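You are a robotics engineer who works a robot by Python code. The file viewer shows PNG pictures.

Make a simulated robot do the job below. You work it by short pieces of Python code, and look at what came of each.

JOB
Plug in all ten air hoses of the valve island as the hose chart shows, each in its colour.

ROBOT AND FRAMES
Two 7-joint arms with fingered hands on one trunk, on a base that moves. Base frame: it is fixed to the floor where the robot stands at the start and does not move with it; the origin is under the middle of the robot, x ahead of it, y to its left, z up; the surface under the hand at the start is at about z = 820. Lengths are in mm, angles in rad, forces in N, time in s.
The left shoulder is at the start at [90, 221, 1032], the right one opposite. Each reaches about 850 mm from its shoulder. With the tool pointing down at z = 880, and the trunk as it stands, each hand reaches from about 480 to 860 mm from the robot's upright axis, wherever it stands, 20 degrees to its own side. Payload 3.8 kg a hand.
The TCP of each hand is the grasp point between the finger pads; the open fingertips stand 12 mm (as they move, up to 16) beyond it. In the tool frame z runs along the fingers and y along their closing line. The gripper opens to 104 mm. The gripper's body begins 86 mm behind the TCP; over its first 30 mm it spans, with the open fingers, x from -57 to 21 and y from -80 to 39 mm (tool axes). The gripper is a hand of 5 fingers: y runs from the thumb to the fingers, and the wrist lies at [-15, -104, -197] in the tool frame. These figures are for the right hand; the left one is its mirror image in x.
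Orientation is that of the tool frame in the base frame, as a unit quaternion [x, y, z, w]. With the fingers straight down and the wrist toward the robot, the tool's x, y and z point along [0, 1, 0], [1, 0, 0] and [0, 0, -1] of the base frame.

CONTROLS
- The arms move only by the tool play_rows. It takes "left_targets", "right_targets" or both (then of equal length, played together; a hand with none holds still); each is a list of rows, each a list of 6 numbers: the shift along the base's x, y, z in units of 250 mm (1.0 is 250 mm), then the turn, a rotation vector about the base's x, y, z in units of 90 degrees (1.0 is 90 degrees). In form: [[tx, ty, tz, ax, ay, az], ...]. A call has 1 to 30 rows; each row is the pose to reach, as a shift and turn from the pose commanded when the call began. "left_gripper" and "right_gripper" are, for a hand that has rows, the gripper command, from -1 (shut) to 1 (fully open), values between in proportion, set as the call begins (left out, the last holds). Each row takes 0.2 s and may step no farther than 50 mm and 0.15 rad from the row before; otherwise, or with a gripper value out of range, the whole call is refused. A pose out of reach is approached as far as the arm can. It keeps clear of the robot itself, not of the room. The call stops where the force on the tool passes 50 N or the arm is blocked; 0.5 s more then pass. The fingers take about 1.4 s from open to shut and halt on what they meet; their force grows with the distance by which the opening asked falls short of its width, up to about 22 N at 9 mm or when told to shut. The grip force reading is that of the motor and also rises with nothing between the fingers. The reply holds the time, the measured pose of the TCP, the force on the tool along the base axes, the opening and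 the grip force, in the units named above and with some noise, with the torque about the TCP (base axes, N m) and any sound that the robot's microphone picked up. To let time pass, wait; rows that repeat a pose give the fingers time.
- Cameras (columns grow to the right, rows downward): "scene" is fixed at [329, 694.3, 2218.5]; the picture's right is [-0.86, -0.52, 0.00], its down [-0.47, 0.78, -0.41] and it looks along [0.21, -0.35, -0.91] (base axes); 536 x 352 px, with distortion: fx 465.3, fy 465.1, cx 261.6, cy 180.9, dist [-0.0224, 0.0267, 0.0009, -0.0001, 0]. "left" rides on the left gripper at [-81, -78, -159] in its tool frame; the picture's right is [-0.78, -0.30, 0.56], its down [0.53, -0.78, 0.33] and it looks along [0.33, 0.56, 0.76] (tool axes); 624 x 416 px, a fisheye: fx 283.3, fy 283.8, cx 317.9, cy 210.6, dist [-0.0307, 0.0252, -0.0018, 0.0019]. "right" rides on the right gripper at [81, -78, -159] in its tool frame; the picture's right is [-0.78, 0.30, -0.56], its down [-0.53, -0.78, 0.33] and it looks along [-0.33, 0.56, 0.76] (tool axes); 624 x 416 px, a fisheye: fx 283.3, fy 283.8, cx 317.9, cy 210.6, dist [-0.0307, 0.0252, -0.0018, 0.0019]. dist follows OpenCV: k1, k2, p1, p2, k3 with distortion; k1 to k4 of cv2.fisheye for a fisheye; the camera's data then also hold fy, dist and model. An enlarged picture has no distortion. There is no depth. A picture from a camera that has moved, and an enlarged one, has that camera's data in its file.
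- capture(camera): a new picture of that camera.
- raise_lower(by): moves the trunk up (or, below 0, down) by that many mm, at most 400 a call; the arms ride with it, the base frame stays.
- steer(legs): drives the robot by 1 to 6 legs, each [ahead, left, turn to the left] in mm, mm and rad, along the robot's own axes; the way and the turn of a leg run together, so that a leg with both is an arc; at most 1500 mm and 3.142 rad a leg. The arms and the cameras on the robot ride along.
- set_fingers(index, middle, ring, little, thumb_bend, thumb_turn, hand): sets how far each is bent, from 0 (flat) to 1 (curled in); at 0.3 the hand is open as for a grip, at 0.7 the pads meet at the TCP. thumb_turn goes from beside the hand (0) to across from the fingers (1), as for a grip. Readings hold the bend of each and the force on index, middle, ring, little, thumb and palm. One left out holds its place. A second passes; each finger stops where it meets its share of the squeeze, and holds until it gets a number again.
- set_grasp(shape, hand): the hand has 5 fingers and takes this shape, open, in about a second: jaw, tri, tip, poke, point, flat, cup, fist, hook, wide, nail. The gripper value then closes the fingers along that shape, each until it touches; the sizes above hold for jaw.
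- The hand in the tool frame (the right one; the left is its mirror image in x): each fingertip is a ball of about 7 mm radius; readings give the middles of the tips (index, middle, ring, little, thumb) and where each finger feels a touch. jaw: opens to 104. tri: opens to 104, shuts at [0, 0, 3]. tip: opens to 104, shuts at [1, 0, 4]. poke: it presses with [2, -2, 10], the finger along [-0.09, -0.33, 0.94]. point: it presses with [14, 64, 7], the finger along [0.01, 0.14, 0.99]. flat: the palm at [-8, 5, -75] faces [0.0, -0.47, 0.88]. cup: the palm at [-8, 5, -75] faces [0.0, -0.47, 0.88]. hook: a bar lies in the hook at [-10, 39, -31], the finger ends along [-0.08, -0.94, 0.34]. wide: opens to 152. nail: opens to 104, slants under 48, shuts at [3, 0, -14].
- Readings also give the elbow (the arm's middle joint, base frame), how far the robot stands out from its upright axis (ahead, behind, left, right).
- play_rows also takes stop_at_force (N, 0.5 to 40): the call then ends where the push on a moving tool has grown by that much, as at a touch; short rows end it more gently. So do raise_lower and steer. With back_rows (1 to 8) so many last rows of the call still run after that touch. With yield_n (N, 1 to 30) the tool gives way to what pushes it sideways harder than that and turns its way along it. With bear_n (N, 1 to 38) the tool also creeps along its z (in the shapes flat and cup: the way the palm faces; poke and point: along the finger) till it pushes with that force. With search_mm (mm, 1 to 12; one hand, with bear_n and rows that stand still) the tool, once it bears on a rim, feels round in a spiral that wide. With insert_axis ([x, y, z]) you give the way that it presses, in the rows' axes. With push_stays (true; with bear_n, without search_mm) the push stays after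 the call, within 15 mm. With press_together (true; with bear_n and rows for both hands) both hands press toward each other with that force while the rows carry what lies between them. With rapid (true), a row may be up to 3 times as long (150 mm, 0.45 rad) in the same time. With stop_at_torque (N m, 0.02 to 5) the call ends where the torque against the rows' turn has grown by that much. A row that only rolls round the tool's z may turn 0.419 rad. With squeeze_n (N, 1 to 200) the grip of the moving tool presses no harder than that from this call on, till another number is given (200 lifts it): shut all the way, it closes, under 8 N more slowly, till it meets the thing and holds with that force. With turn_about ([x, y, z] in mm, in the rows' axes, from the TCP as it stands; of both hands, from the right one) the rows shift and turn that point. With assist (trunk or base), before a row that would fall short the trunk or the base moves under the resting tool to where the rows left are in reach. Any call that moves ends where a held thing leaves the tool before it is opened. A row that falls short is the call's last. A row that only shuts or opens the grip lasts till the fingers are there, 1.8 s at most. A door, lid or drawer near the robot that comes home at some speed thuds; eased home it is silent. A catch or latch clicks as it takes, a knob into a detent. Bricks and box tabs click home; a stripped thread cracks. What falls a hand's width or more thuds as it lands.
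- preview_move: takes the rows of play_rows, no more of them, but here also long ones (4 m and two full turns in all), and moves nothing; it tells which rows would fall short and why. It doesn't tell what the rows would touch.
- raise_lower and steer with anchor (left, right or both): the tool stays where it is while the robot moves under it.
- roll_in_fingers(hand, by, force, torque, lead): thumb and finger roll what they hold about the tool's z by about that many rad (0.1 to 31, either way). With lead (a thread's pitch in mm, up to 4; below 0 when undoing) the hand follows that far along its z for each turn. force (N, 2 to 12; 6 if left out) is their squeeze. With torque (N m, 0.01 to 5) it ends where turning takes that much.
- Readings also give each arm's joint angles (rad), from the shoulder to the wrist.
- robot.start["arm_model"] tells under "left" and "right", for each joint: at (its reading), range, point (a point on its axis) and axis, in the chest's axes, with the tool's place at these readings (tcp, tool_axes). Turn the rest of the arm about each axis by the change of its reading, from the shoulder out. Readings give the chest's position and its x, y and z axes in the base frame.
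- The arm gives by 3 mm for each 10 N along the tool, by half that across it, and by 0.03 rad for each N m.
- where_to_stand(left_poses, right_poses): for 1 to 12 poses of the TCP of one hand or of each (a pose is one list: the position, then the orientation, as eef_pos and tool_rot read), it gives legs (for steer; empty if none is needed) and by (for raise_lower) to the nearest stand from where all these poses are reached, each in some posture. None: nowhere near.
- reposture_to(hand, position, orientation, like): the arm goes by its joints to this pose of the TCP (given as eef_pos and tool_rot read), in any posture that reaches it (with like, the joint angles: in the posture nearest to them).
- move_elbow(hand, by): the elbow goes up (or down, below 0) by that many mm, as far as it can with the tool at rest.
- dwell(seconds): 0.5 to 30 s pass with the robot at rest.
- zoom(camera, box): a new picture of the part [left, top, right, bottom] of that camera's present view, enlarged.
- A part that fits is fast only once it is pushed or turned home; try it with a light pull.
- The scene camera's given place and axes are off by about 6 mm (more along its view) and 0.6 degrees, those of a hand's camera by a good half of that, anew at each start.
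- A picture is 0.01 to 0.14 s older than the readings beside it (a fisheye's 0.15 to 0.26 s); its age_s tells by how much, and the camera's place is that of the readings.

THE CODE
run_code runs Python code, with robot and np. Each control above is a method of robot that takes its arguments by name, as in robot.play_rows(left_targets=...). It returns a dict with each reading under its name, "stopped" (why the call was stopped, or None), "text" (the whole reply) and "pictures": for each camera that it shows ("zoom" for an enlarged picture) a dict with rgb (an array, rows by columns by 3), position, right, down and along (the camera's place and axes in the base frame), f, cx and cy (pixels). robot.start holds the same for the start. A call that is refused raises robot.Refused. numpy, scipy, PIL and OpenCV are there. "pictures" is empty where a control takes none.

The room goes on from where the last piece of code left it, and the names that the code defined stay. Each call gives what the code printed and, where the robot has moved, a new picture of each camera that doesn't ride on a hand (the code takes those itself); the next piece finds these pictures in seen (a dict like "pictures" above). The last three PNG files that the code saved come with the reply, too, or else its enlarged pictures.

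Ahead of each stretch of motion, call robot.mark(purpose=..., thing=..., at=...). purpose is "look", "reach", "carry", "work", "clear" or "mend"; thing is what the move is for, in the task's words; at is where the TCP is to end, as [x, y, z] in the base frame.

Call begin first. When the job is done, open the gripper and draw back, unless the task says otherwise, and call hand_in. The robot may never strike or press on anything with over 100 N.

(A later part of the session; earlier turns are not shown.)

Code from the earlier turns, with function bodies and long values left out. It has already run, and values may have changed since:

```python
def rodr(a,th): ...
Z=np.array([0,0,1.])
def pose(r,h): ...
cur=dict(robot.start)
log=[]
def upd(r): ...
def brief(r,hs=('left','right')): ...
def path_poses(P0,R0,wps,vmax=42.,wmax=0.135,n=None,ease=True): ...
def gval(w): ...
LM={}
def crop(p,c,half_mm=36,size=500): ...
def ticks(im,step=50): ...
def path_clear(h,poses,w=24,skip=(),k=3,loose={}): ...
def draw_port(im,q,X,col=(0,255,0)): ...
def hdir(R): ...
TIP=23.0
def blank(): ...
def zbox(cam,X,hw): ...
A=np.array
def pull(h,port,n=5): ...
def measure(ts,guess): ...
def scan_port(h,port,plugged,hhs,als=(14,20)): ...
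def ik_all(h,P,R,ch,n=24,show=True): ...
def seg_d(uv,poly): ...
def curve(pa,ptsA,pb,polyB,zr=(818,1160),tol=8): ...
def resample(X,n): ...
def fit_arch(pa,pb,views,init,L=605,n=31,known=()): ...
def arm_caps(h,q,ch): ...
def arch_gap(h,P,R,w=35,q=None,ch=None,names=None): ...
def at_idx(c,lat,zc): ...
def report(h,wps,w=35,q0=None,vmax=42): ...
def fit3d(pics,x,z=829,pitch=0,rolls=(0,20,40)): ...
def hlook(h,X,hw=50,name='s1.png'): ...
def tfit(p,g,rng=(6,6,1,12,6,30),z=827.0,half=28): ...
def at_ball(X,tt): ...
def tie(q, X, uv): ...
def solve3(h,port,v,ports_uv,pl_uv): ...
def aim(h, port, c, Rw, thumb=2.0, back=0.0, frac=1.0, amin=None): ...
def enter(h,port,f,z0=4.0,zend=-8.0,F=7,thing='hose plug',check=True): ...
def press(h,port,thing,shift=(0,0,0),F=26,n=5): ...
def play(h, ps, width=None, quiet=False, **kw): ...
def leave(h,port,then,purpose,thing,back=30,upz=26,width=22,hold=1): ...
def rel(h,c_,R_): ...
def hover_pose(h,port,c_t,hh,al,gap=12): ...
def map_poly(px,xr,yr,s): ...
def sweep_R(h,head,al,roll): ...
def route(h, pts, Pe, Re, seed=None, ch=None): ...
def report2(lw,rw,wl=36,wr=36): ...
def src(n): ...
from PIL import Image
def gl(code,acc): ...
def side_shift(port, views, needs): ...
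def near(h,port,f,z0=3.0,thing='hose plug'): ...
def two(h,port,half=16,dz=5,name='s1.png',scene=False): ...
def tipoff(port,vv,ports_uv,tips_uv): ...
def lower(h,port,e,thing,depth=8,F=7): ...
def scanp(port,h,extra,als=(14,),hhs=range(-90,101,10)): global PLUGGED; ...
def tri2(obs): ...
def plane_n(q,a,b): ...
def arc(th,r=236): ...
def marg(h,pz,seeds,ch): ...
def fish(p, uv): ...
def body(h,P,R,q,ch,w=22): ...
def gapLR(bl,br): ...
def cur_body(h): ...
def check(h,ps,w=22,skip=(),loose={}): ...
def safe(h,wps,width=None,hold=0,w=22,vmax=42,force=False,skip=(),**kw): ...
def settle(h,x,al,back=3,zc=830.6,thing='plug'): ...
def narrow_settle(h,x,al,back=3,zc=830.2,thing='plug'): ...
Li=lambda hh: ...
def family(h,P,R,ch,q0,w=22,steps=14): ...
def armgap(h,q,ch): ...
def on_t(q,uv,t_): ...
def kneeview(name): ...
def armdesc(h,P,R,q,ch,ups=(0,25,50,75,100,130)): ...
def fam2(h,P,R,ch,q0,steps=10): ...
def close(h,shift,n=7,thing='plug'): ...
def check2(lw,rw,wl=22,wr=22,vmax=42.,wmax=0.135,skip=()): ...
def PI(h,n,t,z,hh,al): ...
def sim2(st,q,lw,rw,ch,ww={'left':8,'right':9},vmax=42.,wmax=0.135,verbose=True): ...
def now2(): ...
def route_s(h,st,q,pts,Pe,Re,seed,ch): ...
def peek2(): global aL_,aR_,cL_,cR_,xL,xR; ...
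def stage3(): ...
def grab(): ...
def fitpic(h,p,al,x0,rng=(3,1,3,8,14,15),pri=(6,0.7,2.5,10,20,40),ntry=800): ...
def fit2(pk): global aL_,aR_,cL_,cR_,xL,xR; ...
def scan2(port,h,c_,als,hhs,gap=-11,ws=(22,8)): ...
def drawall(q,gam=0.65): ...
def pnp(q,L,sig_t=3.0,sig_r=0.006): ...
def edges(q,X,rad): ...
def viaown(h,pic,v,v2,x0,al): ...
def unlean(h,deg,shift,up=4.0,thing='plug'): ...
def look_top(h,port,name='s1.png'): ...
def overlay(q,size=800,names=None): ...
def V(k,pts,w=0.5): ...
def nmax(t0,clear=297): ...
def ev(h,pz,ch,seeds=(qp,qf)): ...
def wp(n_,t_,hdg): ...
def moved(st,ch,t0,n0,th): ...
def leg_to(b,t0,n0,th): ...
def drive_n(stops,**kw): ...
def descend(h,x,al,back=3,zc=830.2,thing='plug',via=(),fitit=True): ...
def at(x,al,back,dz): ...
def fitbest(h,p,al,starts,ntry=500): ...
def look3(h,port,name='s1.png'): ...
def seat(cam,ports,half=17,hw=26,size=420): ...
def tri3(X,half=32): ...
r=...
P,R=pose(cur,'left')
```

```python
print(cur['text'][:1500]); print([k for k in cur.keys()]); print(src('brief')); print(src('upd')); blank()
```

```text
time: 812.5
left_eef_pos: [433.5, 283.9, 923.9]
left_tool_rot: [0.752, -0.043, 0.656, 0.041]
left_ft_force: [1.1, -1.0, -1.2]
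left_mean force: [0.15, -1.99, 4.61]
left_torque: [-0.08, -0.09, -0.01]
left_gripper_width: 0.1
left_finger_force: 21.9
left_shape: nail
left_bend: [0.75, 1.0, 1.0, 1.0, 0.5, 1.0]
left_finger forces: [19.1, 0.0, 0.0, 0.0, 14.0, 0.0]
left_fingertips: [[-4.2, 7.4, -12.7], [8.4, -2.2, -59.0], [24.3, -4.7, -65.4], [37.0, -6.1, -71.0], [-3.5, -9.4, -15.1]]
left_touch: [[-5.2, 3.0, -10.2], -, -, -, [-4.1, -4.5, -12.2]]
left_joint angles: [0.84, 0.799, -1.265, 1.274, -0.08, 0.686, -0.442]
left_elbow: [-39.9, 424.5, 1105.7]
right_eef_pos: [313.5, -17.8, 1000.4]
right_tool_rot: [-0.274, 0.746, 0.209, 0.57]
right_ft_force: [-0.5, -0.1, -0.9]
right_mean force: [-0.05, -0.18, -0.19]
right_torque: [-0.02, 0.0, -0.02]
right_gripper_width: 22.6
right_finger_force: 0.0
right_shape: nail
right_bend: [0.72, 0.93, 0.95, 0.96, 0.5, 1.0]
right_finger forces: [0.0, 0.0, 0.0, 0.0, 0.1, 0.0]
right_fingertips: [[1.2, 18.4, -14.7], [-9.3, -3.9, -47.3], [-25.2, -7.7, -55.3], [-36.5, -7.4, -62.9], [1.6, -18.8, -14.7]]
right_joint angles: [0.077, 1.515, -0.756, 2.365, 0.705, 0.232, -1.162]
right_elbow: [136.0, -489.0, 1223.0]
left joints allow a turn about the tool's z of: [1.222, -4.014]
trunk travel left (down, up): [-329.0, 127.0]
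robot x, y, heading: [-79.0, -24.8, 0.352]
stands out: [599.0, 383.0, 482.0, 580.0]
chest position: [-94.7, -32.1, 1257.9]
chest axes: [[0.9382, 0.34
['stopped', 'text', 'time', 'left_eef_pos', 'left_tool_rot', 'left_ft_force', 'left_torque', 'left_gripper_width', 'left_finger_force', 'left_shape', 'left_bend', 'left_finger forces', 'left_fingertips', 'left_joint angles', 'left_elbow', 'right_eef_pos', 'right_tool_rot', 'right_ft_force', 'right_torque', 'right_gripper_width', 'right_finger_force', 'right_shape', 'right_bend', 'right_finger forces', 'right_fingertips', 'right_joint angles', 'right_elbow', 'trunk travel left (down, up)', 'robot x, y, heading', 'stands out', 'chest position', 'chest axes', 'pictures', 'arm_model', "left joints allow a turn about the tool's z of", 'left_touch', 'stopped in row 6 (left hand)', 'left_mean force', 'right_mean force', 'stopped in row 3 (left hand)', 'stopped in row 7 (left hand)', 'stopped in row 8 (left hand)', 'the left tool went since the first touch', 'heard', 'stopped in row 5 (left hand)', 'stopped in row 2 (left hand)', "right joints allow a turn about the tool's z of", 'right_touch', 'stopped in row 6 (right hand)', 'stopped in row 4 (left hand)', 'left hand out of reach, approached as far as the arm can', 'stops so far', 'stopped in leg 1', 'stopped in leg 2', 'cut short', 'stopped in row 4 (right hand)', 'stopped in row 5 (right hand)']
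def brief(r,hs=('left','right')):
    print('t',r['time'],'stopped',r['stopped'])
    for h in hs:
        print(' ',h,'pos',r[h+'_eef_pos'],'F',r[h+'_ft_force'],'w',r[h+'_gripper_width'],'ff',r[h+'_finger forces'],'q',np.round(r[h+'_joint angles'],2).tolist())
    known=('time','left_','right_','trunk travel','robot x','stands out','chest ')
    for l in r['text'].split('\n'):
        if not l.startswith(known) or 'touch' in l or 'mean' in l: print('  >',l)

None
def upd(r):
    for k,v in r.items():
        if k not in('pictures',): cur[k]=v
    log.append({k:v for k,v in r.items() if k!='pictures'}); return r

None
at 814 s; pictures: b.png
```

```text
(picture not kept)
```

```python
for i,r in enumerate(log):
    if 'heard' in r:
        print('---',i,r['time'],r['heard'])
        for j in (i-1,i,i+1):
            if j<len(log):
                q=log[j]; print('   ',q['time'],[ (h[0],q[h+'_eef_pos'][2],q[h+'_ft_force'][2],(q.get(h+'_mean force') or [0,0,None])[2]) for h in ('left','right')])
print(cur['text'][1500:])
blank()
```

```text
--- 31 72.1 snap
    70.7 [('l', 896.9, 13.1, None), ('r', 1108.0, -0.4, None)]
    72.1 [('l', 888.7, 18.8, 16.03), ('r', 1108.1, -0.8, 0.05)]
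    73.2 [('l', 894.3, -9.5, -0.35), ('r', 1107.6, 1.1, 0.15)]
--- 59 121.2 snap
    119.8 [('l', 900.8, 6.6, None), ('r', 1257.7, -0.7, None)]
    121.2 [('l', 892.3, 23.9, 18.22), ('r', 1259.1, 0.1, -0.03)]
    122.3 [('l', 897.9, -9.6, 5.73), ('r', 1258.4, 0.7, -0.11)]
--- 75 156.7 snap
    155.0 [('l', 985.1, 0.5, None), ('r', 904.4, 4.3, None)]
    156.7 [('l', 985.4, 0.7, -0.14), ('r', 891.6, 15.6, 13.76)]
    157.8 [('l', 985.9, 0.4, 0.22), ('r', 894.8, -4.8, -2.26)]
--- 96 237.2 snap
    235.9 [('l', 986.8, 0.1, -0.14), ('r', 907.9, 4.1, 2.03)]
    237.2 [('l', 985.9, 0.0, 0.0), ('r', 897.2, 17.7, 11.27)]
    238.7 [('l', 985.3, 0.3, -0.21), ('r', 903.2, -6.8, -2.92)]
--- 120 291.1 snap
    289.6 [('l', 903.4, 0.1, None), ('r', 960.2, -0.8, None)]
    291.1 [('l', 895.0, 17.4, 12.78), ('r', 959.9, 0.5, -0.05)]
    292.4 [('l', 899.3, -7.4, -3.08), ('r', 960.7, -0.5, 0.17)]
--- 132 319.6 snap
    317.8 [('l', 899.7, 5.6, None), ('r', 961.1, -0.3, None)]
    319.6 [('l', 889.4, 18.7, 13.89), ('r', 961.2, 0.0, 0.02)]
    320.8 [('l', 895.6, -5.9, -0.74), ('r', 960.1, 0.0, -0.01)]
--- 164 394.4 snap
    392.3 [('l', 902.6, -2.0, None), ('r', 923.3, -0.5, None)]
    394.4 [('l', 891.9, 17.0, 12.66), ('r', 923.6, 0.2, -0.17)]
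    395.6 [('l', 897.0, -4.7, -1.35), ('r', 921.5, -0.6, -0.32)]
--- 169 401.5 snap
    399.7 [('l', 928.4, -0.5, None), ('r', 903.4, 5.0, None)]
    401.5 [('l', 929.4, 0.0, 0.14), ('r', 893.8, 18.8, 12.57)]
    403.0 [('l', 928.4, 0.3, -0.23), ('r', 899.6, -7.2, -1.03)]
--- 210 508.1 snap
    504.1 [('l', 902.3, 6.5, None), ('r', 945.8, -0.5, None)]
    508.1 [('l', 892.3, 17.7, 13.89), ('r', 946.0, -0.8, -0.44)]
    509.7 [('l', 896.4, -6.3, 0.02), ('r', 945.2, -0.3, -0.22)]
--- 218 532.2 snap
    530.4 [('l', 936.2, -0.3, -0.2), ('r', 902.6, 20.8, 16.89)]
    532.2 [('l', 936.4, 0.2, -0.03), ('r', 893.4, 21.5, 19.91)]
    533.5 [('l', 937.0, 0.6, -0.12), ('r', 897.2, -8.0, 1.23)]
--- 246 608.6 snap
    606.9 [('l', 946.1, -0.5, None), ('r', 903.3, 5.5, None)]
    608.6 [('l', 945.6, 0.5, -0.06), ('r', 893.2, 16.9, 12.89)]
    609.8 [('l', 945.1, -0.5, -0.31), ('r', 896.2, -7.7, 1.46)]
--- 261 633.9 snap
    632.7 [('l', 898.3, 0.6, 0.4), ('r', 992.5, -0.4, 0.22)]
    633.9 [('l', 891.7, 20.2, 14.37), ('r', 993.4, 0.3, 0.07)]
    635.1 [('l', 896.2, -8.3, 4.24), ('r', 991.8, 0.0, -0.47)]
--- 297 740.8 snap
    736.8 [('l', 965.3, 1.0, None), ('r', 902.0, 9.1, None)]
    740.8 [('l', 965.8, -0.8, 0.02), ('r', 890.3, 18.1, 15.78)]
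    742.4 [('l', 965.7, -0.6, -0.35), ('r', 895.2, -5.2, -0.63)]
--- 307 765.0 snap
    763.7 [('l', 902.1, 9.2, None), ('r', 999.9, 0.1, None)]
    765.0 [('l', 892.6, 22.2, 17.08), ('r', 1000.3, 0.7, 0.12)]
    766.2 [('l', 898.3, -8.4, 5.31), ('r', 1000.6, -0.7, -0.02)]
--- 327 797.6 pop
    796.0 [('l', 925.5, -9.2, -9.71), ('r', 999.9, 0.0, -0.33)]
    797.6 [('l', 933.4, 2.2, -1.15), ('r', 1000.6, 0.0, -0.17)]
    798.4 [('l', 933.5, 2.6, None), ('r', 1000.7, 0.3, None)]
--- 337 810.9 snap
    809.4 [('l', 918.6, 25.2, 19.06), ('r', 1000.9, -0.6, 0.09)]
    810.9 [('l', 914.3, 24.7, 23.58), ('r', 1001.1, 0.2, 0.15)]
    812.5 [('l', 923.9, -1.2, 4.61), ('r', 1000.4, -0.9, -0.19)]
31, -0.0454], [-0.3435, 0.9392, 0.0], [0.0426, 0.0156, 0.999]]
stops so far: 3
at 814 s; pictures: b.png
```

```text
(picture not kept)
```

```python
robot.mark(purpose='mend',thing='regrip the blue plug in 2A',at=[438,284,921])
r=upd(robot.play_rows(left_targets=[[a/250 for a in s]+[0,0,0] for s in ([0.5,-0.5,-2],[1,-1,-4],[1,-1,-6])],stop_at_force=4)); brief(r,['left'])
tri3(LM['2A']+[0,0,22])
```

```text
t 815.2 stopped stopped in row 3 (left hand): the force on the tool changed by as much as was asked; the commanded pose now lies on the row's line, as far along as the tool got
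  left pos [434.6, 285.8, 922.9] F [0.9, -1.3, 1.7] w 0.1 ff [21.2, 0.1, 0.0, 0.0, 14.7, 0.0] q [0.84, 0.79, -1.27, 1.26, -0.09, 0.69, -0.44]
  > left_touch: [[-4.5, 3.2, -10.3], -, -, -, [-3.9, -4.4, -12.5]]
  > left joints allow a turn about the tool's z of: [1.222, -4.014]
  > stops so far: 3
  > stopped in row 3 (left hand): the force on the tool changed by as much as was asked; the commanded pose now lies on the row's line, as far along as the tool got
at 815 s; pictures: scene, s1.png
```

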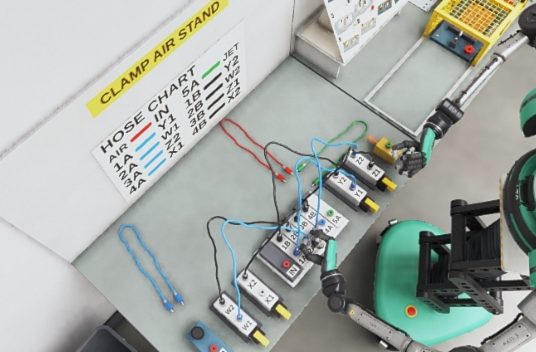

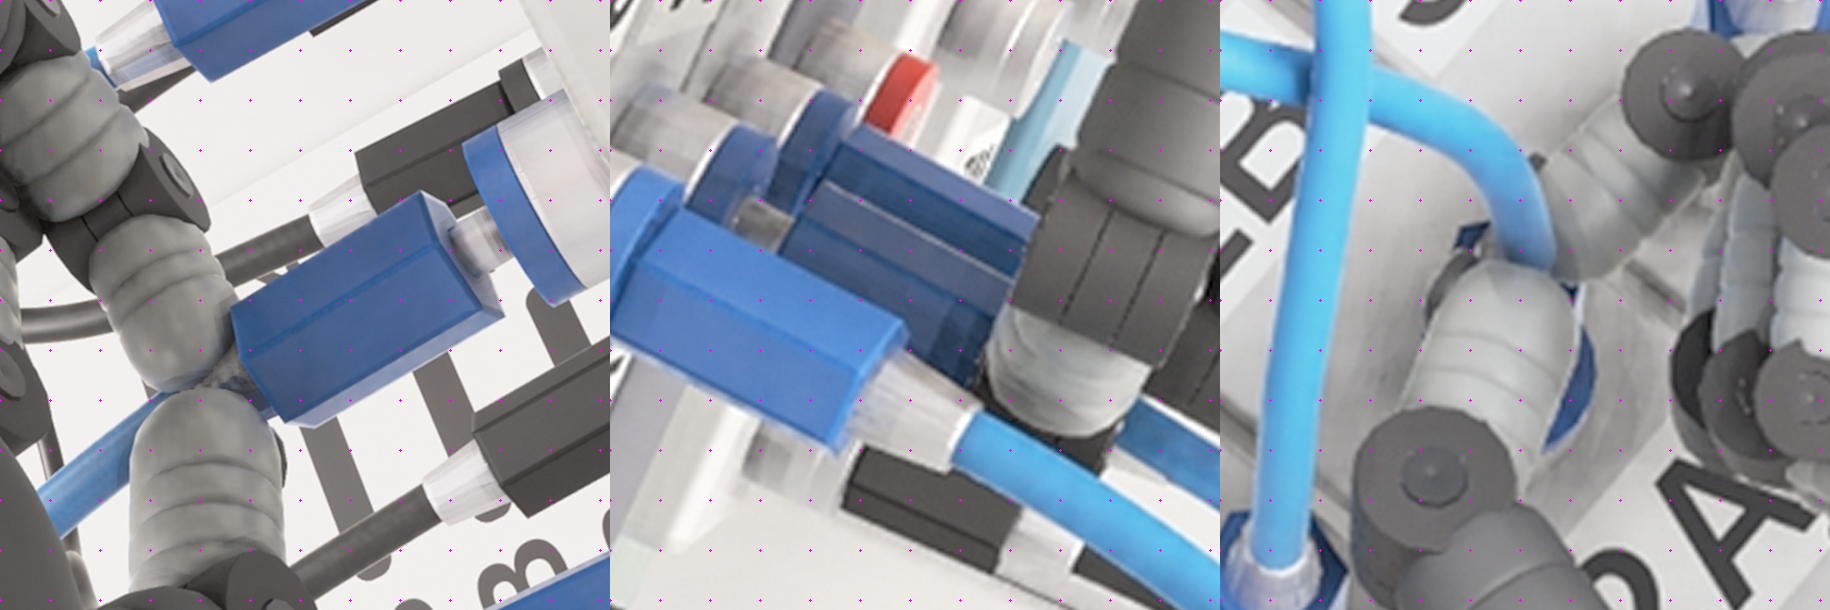

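```python
r=upd(robot.play_rows(left_targets=[[a/250 for a in s]+[0,0,0] for s in ([0,0,0.5],[0,0,0.5],[0,0,0.5],[3,-0.5,0.5],[6,-0.5,0.3],[6,-0.5,0.3])],left_gripper=gval(10))); brief(r,['left'])
tri3(LM['2A']+[0,0,25])
```

```text
t 817.1 stopped None
  left pos [438.7, 284.0, 922.4] F [-2.7, 0.2, 0.2] w 11.1 ff [0.0, 0.1, 0.0, 0.0, 0.1, 0.0] q [0.85, 0.78, -1.27, 1.25, -0.09, 0.69, -0.43]
  > left joints allow a turn about the tool's z of: [1.222, -4.014]
  > stops so far: 3
at 818 s; pictures: scene, s1.png
```

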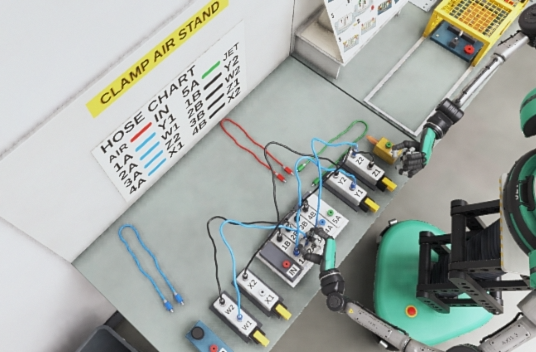

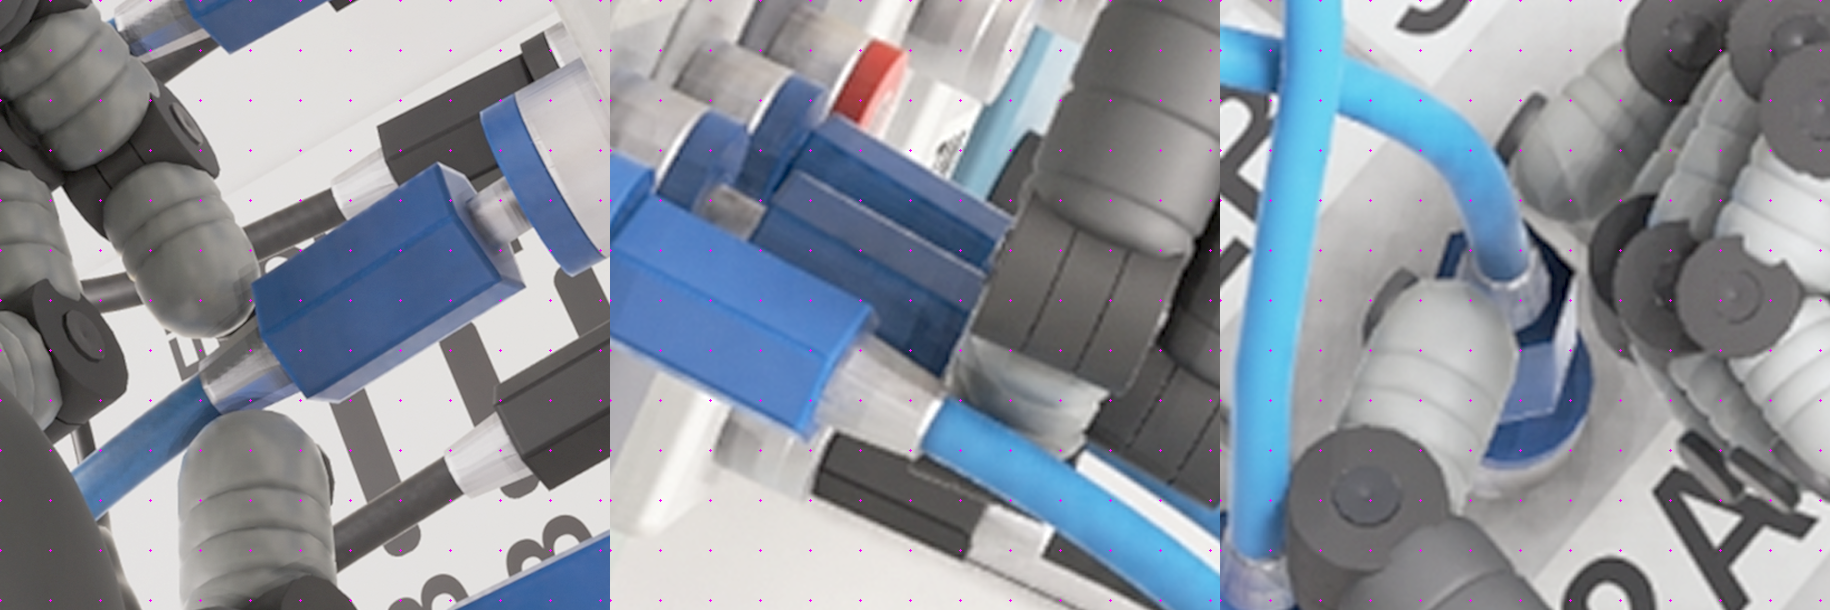

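```python
r=upd(robot.play_rows(left_targets=[[-0.8/250,0.5/250,-0.3/250,0,0,0]]*6,left_gripper=-1)); brief(r,['left']); print(cur['left_fingertips'])
tri3(LM['2A']+[0,0,25])
```

```text
t 819.7 stopped None
  left pos [438.9, 284.0, 922.9] F [-0.4, -0.5, 2.8] w 3.3 ff [13.9, 0.0, 0.0, 0.1, 14.8, 0.1] q [0.85, 0.78, -1.27, 1.25, -0.09, 0.69, -0.43]
  > left_mean force: [0.55, -0.1, 2.6]
  > left_touch: [[-4.3, 3.5, -16.1], -, -, -, [-3.9, -4.7, -15.5]]
  > right_mean force: [0.19, -0.15, 0.16]
  > left joints allow a turn about the tool's z of: [1.222, -4.014]
  > stops so far: 3
[[-5.4, 6.7, -14.6], [9.0, -2.7, -57.8], [25.2, -5.7, -63.7], [36.0, -6.6, -70.3], [-3.1, -10.1, -15.4]]
at 820 s; pictures: scene, s1.png
```

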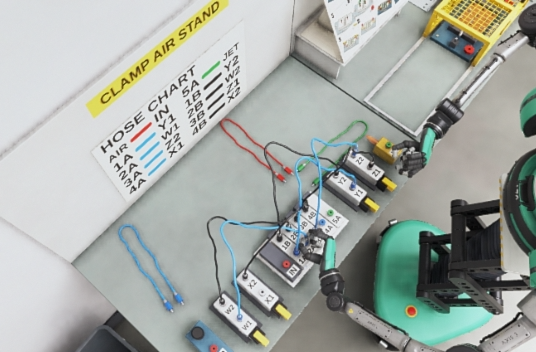

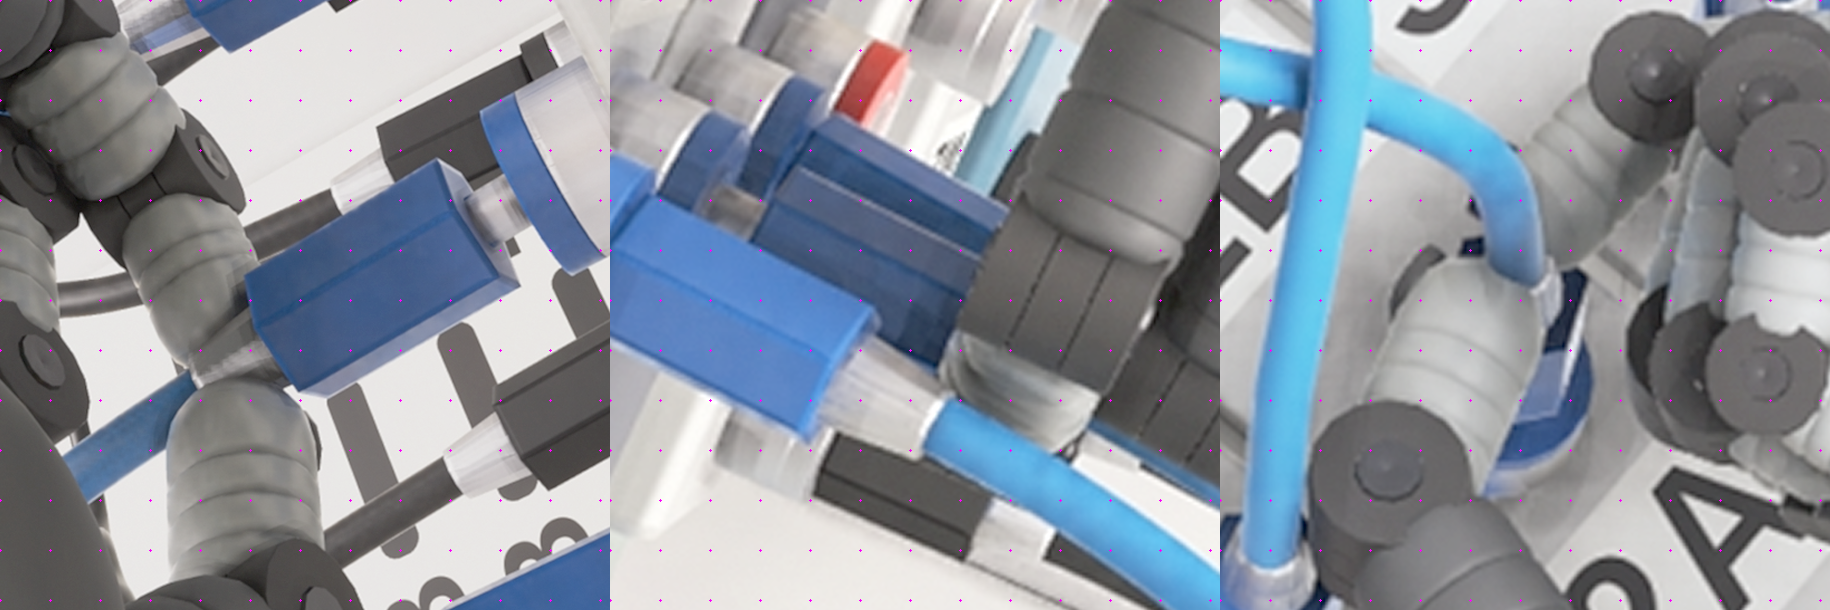

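```python
robot.mark(purpose='mend',thing='lift the blue plug clear of 2A',at=[439,284,944])
r=upd(robot.play_rows(left_targets=[[0,0,z/250,0,0,0] for z in (5,12,19,23,23,18,12,10,10)])); brief(r,['left']); print(cur['left_fingertips'])
vv=two('left','2A',half=14,dz=3,name='s2.png')
```

```text
t 821.8 stopped None
  left pos [439.2, 285.7, 932.3] F [-0.8, -1.0, 0.4] w 3.1 ff [10.9, 0.1, 0.0, 0.1, 12.7, 0.0] q [0.86, 0.8, -1.27, 1.28, -0.1, 0.68, -0.41]
  > left_touch: [[-4.7, 3.4, -17.1], -, -, -, [-2.9, -4.2, -17.9]]
  > left joints allow a turn about the tool's z of: [1.222, -4.014]
  > stops so far: 3
[[-5.4, 6.7, -14.6], [9.4, -1.8, -59.4], [25.3, -3.7, -65.7], [36.5, -5.2, -71.6], [-2.1, -9.6, -16.3]]
at 822 s; pictures: scene, s2.png
```

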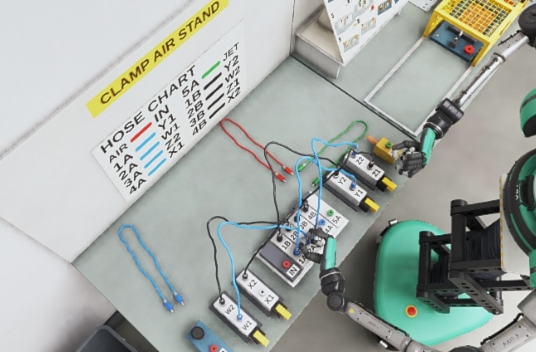

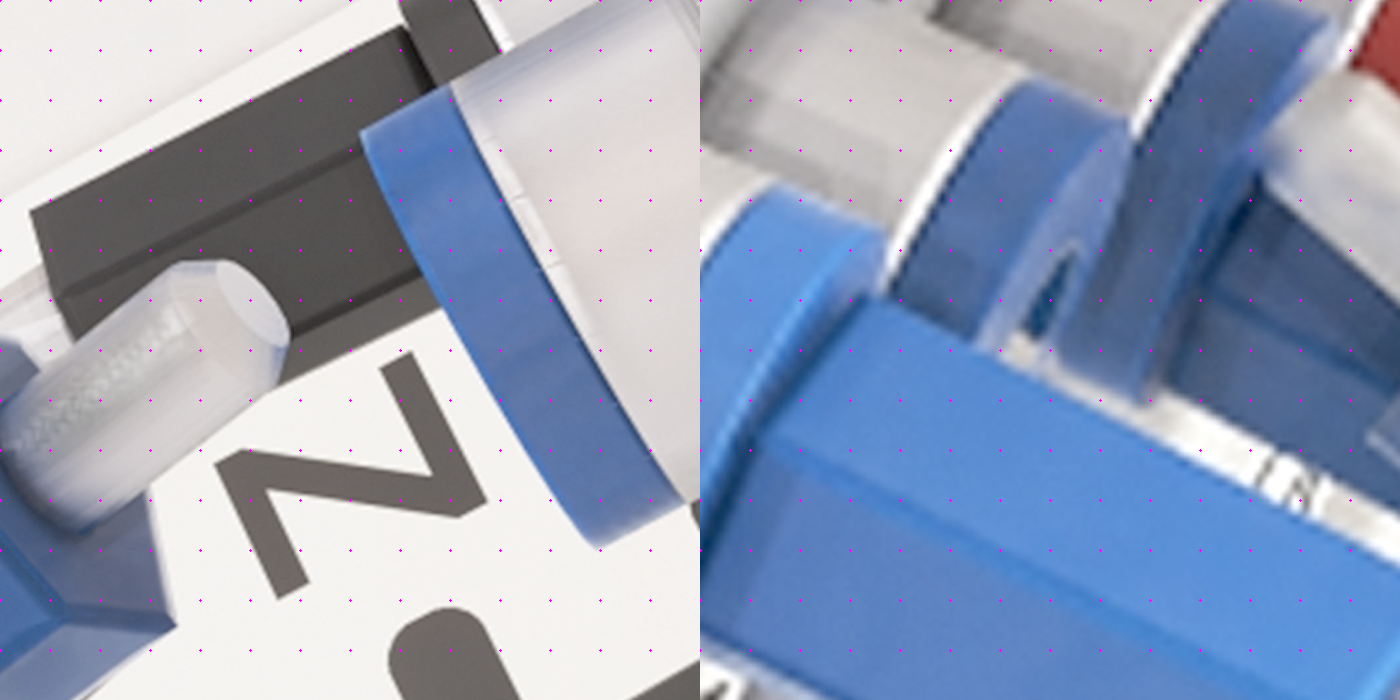

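```python
X=LM['2A']+[-3,0,22]
v=[crop(zbox('left',X,60),X,34,620),crop(zbox('right',X,50),X,34,620),crop(zbox('scene',X,26),X,34,620)]; ims=[]
for q in v:
    im=ticks((255*(q['rgb']/255.)**0.65).astype(np.uint8)); draw_port(im,q,LM['2A']); ims.append(im)
Image.fromarray(np.hstack(ims)).save('s1.png')
```

```text
at 822 s; pictures: s1.png
```

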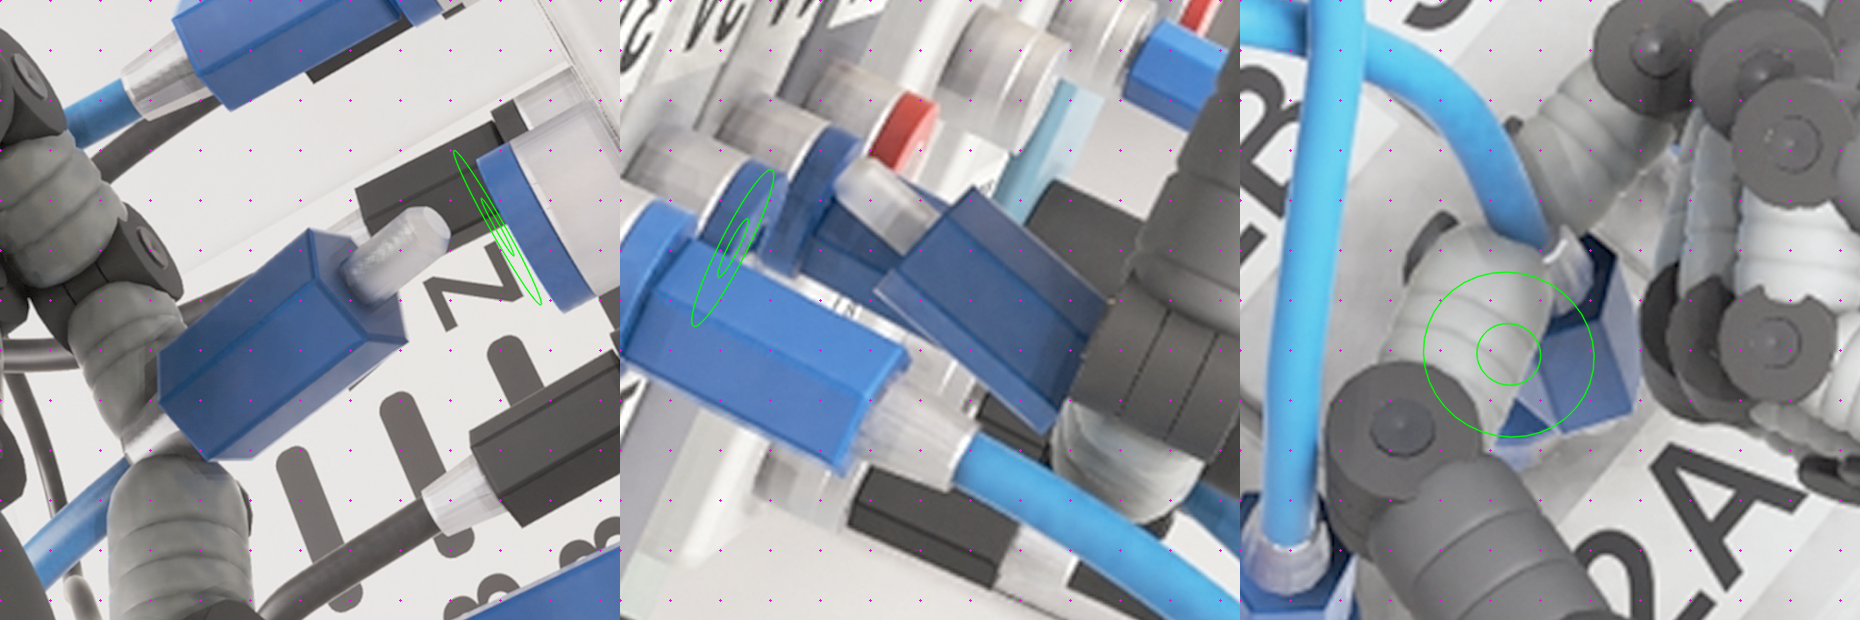

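```python
c,Rw=solve3('left','2A',v,[(520,236),(128,246),None],[[(436,222),(365,282),(197,412),None],[(226,171),(307,238),(464,368),None],[None]*4])
print(c,Rw[:,0],c+TIP*Rw[:,0]-LM['2A']); blank()
```

```text
res [ 0.6 -0.1 -1.7  0.7  2.2 -1.  -1.1 -0.6 -1.4 -1.3  3.7  1.9]
cam shifts [array([-1.3, -1.6,  1.6]), array([ 0.7, -0.5, -1.4]), array([0., 0., 0.])]
lean fwd,left [15.4, 2.1] tip-port d,left,z [-12.1   0.5   5.7]
[415.92149126 285.7919659  911.53829233] [-0.26785686 -0.00309341 -0.96345375] [-11.96579364   1.97943614   5.73791563]
at 822 s; pictures: b.png
```

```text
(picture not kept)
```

```python
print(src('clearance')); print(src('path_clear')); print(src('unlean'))
P,R=pose(cur,'left')
for s in ([0,0,0],[0,-1.5,-10],[12,-2,-3],[12,-2,-8],[6,-2,-9]):
    print(s,path_clear('left',[(P+A(s),R)],w=3,skip=('2A',)))
blank()
```

```text
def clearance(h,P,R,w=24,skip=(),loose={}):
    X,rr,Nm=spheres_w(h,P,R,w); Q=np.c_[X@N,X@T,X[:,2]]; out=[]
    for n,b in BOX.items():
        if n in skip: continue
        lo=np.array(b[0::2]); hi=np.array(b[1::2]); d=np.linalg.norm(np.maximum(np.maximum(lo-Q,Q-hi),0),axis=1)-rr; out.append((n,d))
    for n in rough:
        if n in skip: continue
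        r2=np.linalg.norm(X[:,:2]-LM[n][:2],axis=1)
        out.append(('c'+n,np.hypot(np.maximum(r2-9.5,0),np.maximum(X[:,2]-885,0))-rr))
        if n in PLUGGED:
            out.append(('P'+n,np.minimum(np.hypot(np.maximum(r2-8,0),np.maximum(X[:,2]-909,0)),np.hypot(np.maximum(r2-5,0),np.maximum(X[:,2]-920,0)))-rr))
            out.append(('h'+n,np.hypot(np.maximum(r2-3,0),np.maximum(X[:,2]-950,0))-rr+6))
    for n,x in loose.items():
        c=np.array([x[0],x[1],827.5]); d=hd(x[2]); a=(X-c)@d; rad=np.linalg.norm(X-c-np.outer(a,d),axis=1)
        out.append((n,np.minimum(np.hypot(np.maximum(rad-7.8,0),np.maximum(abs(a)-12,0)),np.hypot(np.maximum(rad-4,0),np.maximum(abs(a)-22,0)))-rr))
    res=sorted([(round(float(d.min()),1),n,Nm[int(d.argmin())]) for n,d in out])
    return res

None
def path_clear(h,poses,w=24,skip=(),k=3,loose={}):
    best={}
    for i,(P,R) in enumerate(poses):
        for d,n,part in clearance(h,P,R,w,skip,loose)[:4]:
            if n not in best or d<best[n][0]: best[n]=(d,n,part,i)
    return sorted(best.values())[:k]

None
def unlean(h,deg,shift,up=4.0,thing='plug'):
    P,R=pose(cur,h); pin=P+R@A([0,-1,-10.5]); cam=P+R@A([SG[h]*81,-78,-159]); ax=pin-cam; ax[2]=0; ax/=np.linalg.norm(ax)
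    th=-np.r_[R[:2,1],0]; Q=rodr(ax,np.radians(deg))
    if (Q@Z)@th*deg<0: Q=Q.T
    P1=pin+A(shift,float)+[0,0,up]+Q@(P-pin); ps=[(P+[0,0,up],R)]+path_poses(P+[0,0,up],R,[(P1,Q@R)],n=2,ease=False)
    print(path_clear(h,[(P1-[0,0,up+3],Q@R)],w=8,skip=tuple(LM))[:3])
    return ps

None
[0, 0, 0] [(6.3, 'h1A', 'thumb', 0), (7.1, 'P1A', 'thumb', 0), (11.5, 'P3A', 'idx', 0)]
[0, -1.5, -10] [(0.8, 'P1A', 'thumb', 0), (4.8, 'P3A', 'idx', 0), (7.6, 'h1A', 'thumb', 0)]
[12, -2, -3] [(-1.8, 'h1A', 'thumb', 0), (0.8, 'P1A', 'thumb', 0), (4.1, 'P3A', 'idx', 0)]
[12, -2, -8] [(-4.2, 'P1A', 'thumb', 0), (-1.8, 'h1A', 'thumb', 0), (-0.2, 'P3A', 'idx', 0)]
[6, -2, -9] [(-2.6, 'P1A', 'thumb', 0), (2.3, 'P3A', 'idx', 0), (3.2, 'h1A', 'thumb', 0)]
at 822 s; pictures: b.png
```

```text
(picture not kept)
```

```python
P,R=pose(cur,'left'); tip=c+TIP*Rw[:,0]; d=hdir(R); lft=np.cross(Z,d)
def fz(z,yaw=0,pitch=0,roll=0,off=(-0.4,0)):
    Q=rodr(Z,np.radians(yaw))@rodr(lft,np.radians(pitch))@rodr(d,np.radians(roll))
    return LM['2A']+[off[0],off[1],z]+Q@(P-tip),Q@R
for yaw in (-8,-4,0,4,8):
  for roll in (0,3):
    for pitch in (0,-4):
        print(yaw,roll,pitch,path_clear('left',[fz(-1.5,yaw,pitch,roll)],w=3,skip=('2A',)))
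blank()
```

```text
-8 0 0 [(-3.5, 'P1A', 'thumb', 0), (-2.7, 'h1A', 'thumb', 0), (3.8, 'P3A', 'idx', 0)]
-8 0 -4 [(-3.7, 'P1A', 'thumb', 0), (-2.7, 'h1A', 'thumb', 0), (4.9, 'P3A', 'idx', 0)]
-8 3 0 [(-1.6, 'P1A', 'thumb', 0), (-0.4, 'h1A', 'thumb', 0), (1.2, 'P3A', 'idx', 0)]
-8 3 -4 [(-1.5, 'P1A', 'thumb', 0), (-0.4, 'h1A', 'thumb', 0), (2.5, 'P3A', 'idx', 0)]
-4 0 0 [(-3.5, 'P1A', 'thumb', 0), (-2.7, 'h1A', 'thumb', 0), (2.1, 'P3A', 'idx', 0)]
-4 0 -4 [(-3.5, 'P1A', 'thumb', 0), (-1.2, 'h1A', 'thumb', 0), (3.7, 'P3A', 'idx', 0)]
-4 3 0 [(-1.3, 'P1A', 'thumb', 0), (-0.3, 'h1A', 'thumb', 0), (-0.0, 'P3A', 'idx', 0)]
-4 3 -4 [(-1.2, 'P1A', 'thumb', 0), (0.8, 'h1A', 'thumb', 0), (1.2, 'P3A', 'idx', 0)]
0 0 0 [(-3.4, 'P1A', 'thumb', 0), (-1.5, 'h1A', 'thumb', 0), (0.6, 'P3A', 'idx', 0)]
0 0 -4 [(-2.8, 'P1A', 'thumb', 0), (0.8, 'h1A', 'thumb', 0), (1.7, 'P3A', 'idx', 0)]
0 3 0 [(-1.8, 'P3A', 'idx', 0), (-1.1, 'P1A', 'thumb', 0), (0.5, 'h1A', 'thumb', 0)]
0 3 -4 [(-0.4, 'P1A', 'thumb', 0), (-0.4, 'P3A', 'idx', 0), (2.5, 'h1A', 'thumb', 0)]
4 0 0 [(-2.8, 'P1A', 'thumb', 0), (-0.5, 'P3A', 'idx', 0), (0.4, 'h1A', 'thumb', 0)]
4 0 -4 [(-1.5, 'P1A', 'thumb', 0), (-0.0, 'P3A', 'idx', 0), (3.2, 'h1A', 'thumb', 0)]
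4 3 0 [(-2.9, 'P3A', 'idx', 0), (-0.5, 'P1A', 'thumb', 0), (0.8, 'h3A', 'idx', 0)]
4 3 -4 [(-2.3, 'P3A', 'idx', 0), (0.8, 'P1A', 'thumb', 0), (3.3, 'h3A', 'idx', 0)]
8 0 0 [(-1.6, 'P1A', 'thumb', 0), (-1.1, 'P3A', 'idx', 0), (0.9, 'h3A', 'idx', 0)]
8 0 -4 [(-1.3, 'P3A', 'idx', 0), (0.3, 'P1A', 'thumb', 0), (2.5, 'h3A', 'idx', 0)]
8 3 0 [(-3.1, 'P3A', 'idx', 0), (-1.2, 'h3A', 'idx', 0), (0.5, 'P1A', 'thumb', 0)]
8 3 -4 [(-3.6, 'P3A', 'idx', 0), (0.7, 'h3A', 'idx', 0), (2.3, 'P1A', 'thumb', 0)]
at 822 s; pictures: b.png
```

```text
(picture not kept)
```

```python
robot.mark(purpose='mend',thing='blue plug back into 2A',at=[440,284,917])
tg=fz(3,0,-4,2.5); print(tg[0]); ps=path_poses(*pose(cur,'left'),[tg],vmax=5,wmax=0.04,ease=False)
r=play('left',ps+[ps[-1]],stop_at_force=6)
vv=two('left','2A',half=16,dz=4,name='s2.png')
```

```text
[447.49102745 282.22495991 931.60775603]
t 823.0 stopped None
  left pos [445.6, 280.9, 931.0] F [-3.0, -0.2, 0.5] w 3.1 ff [12.1, 0.1, 0.0, 0.1, 13.4, 0.0] q [0.83, 0.76, -1.23, 1.24, -0.1, 0.69, -0.5]
  > left_touch: [[-5.5, 2.0, -17.7], -, -, -, [-3.3, -4.4, -18.4]]
  > left joints allow a turn about the tool's z of: [1.222, -4.014]
  > stops so far: 3
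at 823 s; pictures: scene, s2.png
```

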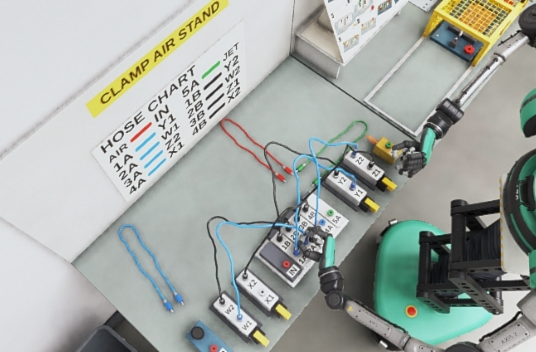

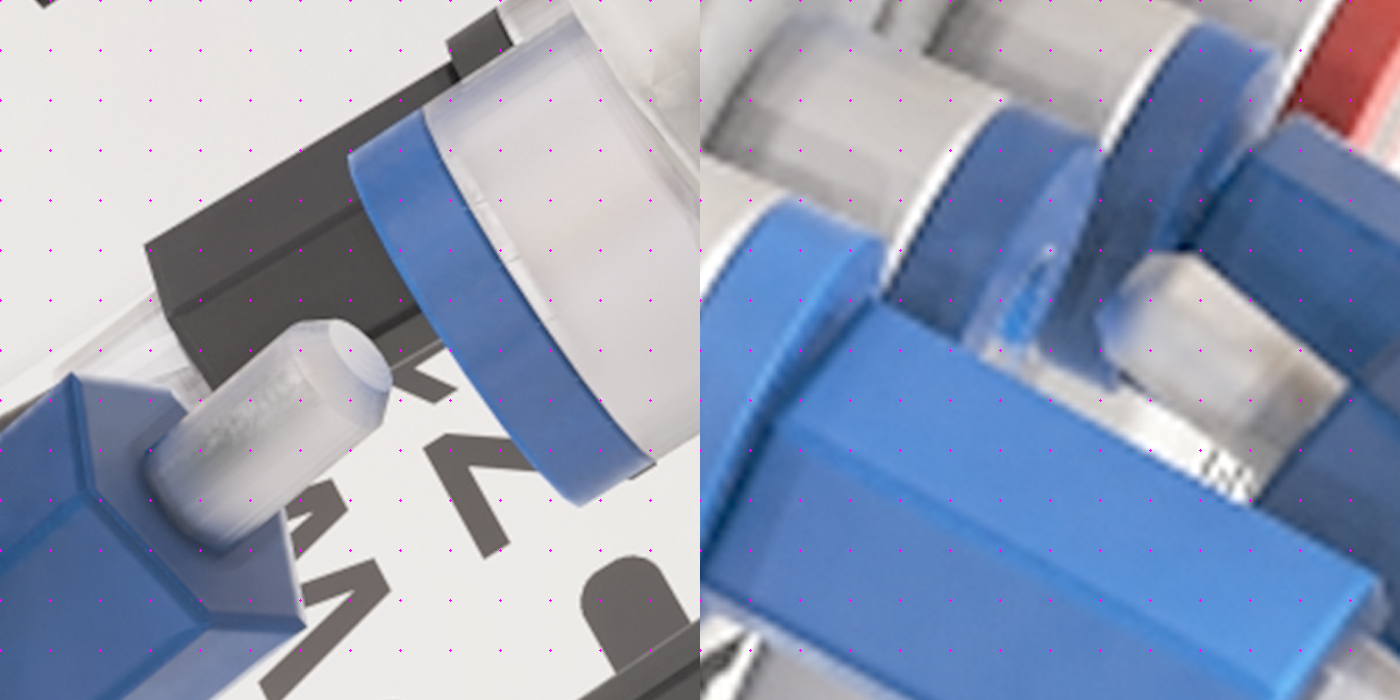

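```python
e=tipoff('2A',vv,[(464,334),(328,305)],[(361,357),(420,292)])
tri3(LM['2A']+[0,0,30],half=50)
```

```text
tip - mouth [-2.55 -0.15  3.89]
at 823 s; pictures: s1.png
```

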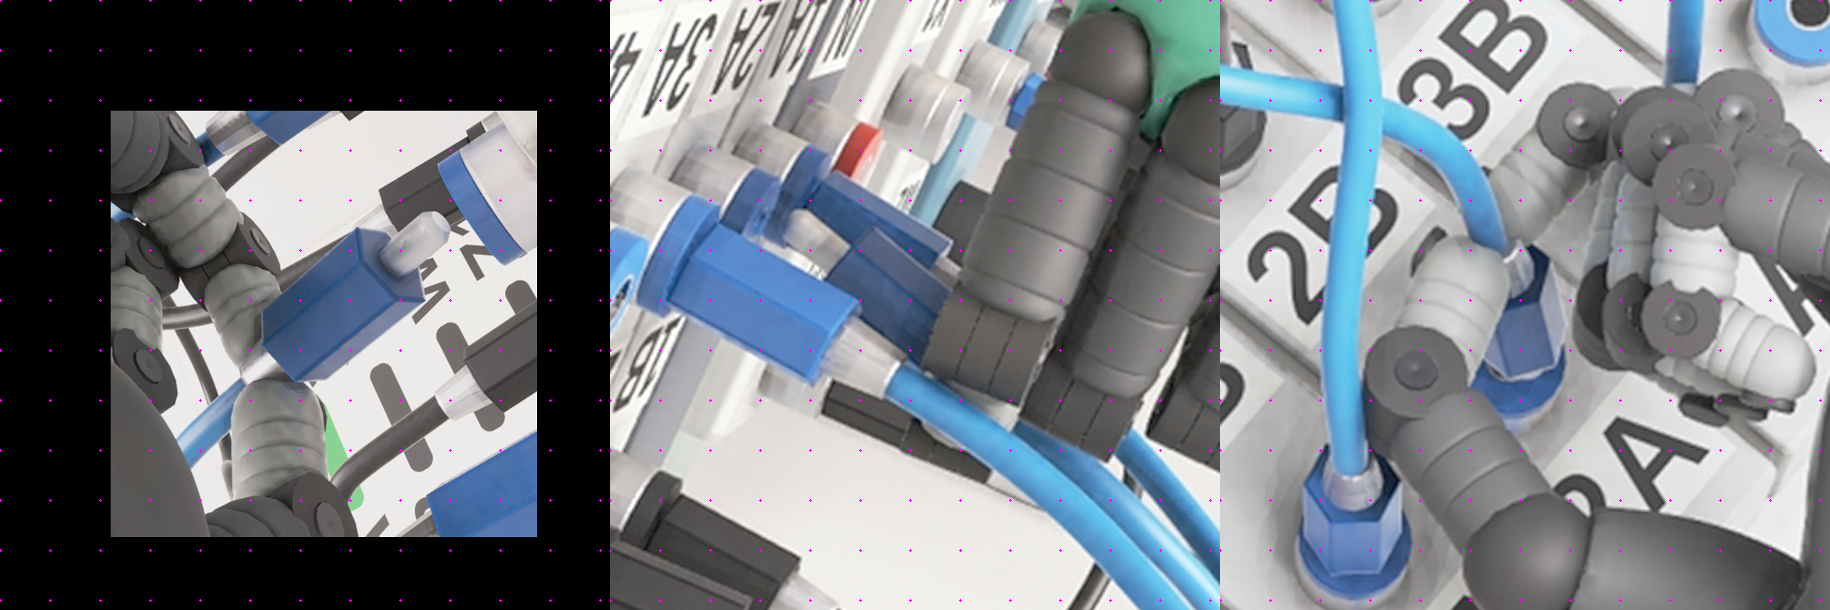

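```python
P,R=pose(cur,'left'); tipw=LM['2A']+e; Q=rodr(Z,np.radians(-5))
P1=tipw+A([1.4,0.1,-1.4])+Q@(P-tipw)
ps=path_poses(P,R,[(P1,Q@R)],n=2,ease=False)
r=play('left',ps+[ps[-1]],stop_at_force=6)
vv=two('left','2A',half=16,dz=4,name='s2.png')
```

```text
t 824.1 stopped None
  left pos [445.4, 279.8, 931.8] F [-1.4, 0.5, 0.3] w 3.2 ff [12.2, 0.0, 0.0, 0.0, 13.3, 0.0] q [0.88, 0.72, -1.26, 1.13, -0.13, 0.83, -0.47]
  > left_touch: [[-4.8, 2.5, -16.6], -, -, -, [-3.4, -5.1, -16.7]]
  > left joints allow a turn about the tool's z of: [1.047, -3.84]
  > stops so far: 3
at 824 s; pictures: scene, s2.png
```

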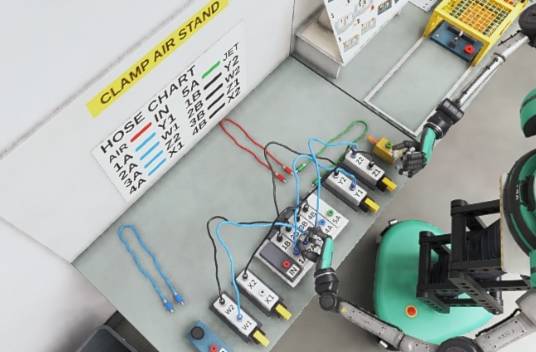

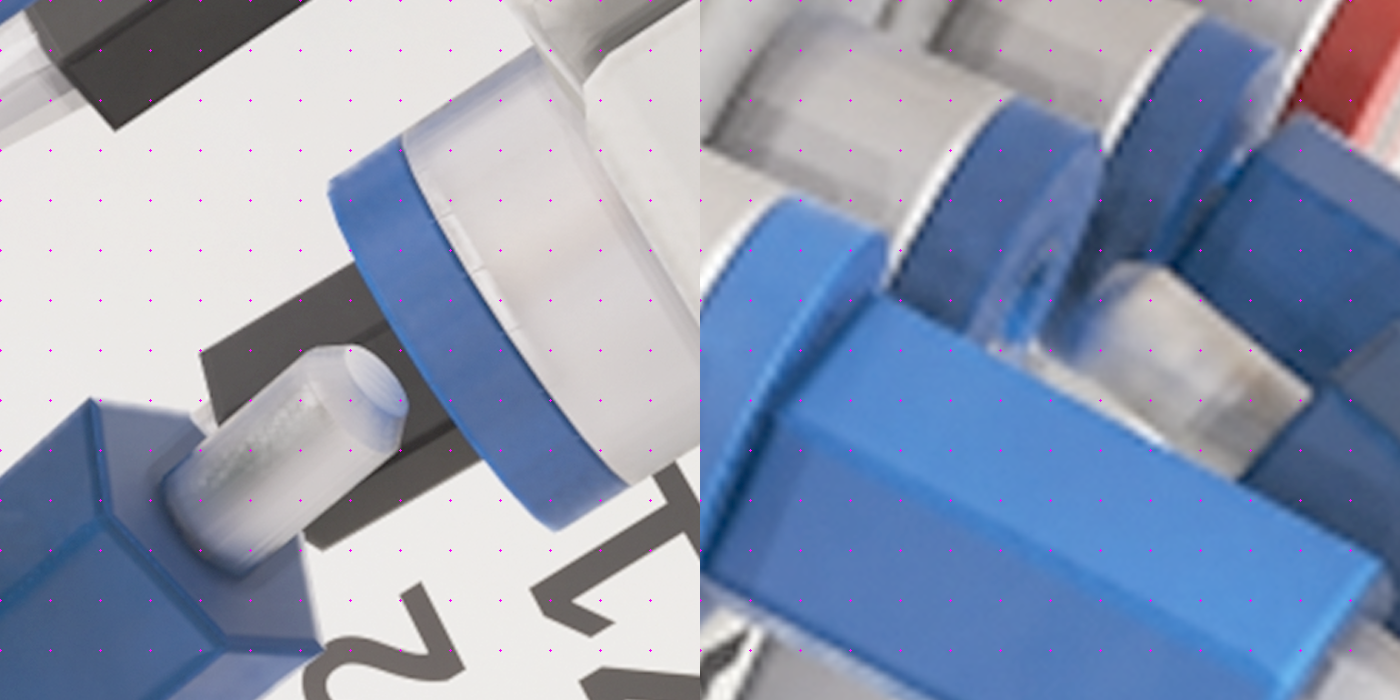

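```python
e=tipoff('2A',vv,[(443,358),(331,298)],[(379,381),(388,302)])
s_=A([-e[0]-0.2,-e[1],0])
r=upd(robot.play_rows(left_targets=[list((s_+[0,0,-z])/250)+[0,0,0] for z in (0.5,2.5,4.5,6.5)],stop_at_force=4)); brief(r,['left'])
tri3(LM['2A']+[0,0,15],half=28)
```

```text
tip - mouth [-1.03 -0.03  2.66]
t 825.9 stopped stopped in row 4 (left hand): the force on the tool changed by as much as was asked; the commanded pose now lies on the row's line, as far along as the tool got
  left pos [447.8, 278.9, 927.5] F [-1.9, 0.4, 0.9] w 3.2 ff [12.1, 0.0, 0.0, 0.1, 13.2, 0.0] q [0.88, 0.7, -1.26, 1.11, -0.14, 0.84, -0.47]
  > left_touch: [[-4.8, 2.9, -17.0], -, -, -, [-2.7, -4.9, -17.9]]
  > left joints allow a turn about the tool's z of: [1.047, -3.84]
  > stops so far: 3
  > stopped in row 4 (left hand): the force on the tool changed by as much as was asked; the commanded pose now lies on the row's line, as far along as the tool got
at 826 s; pictures: scene, s1.png
```

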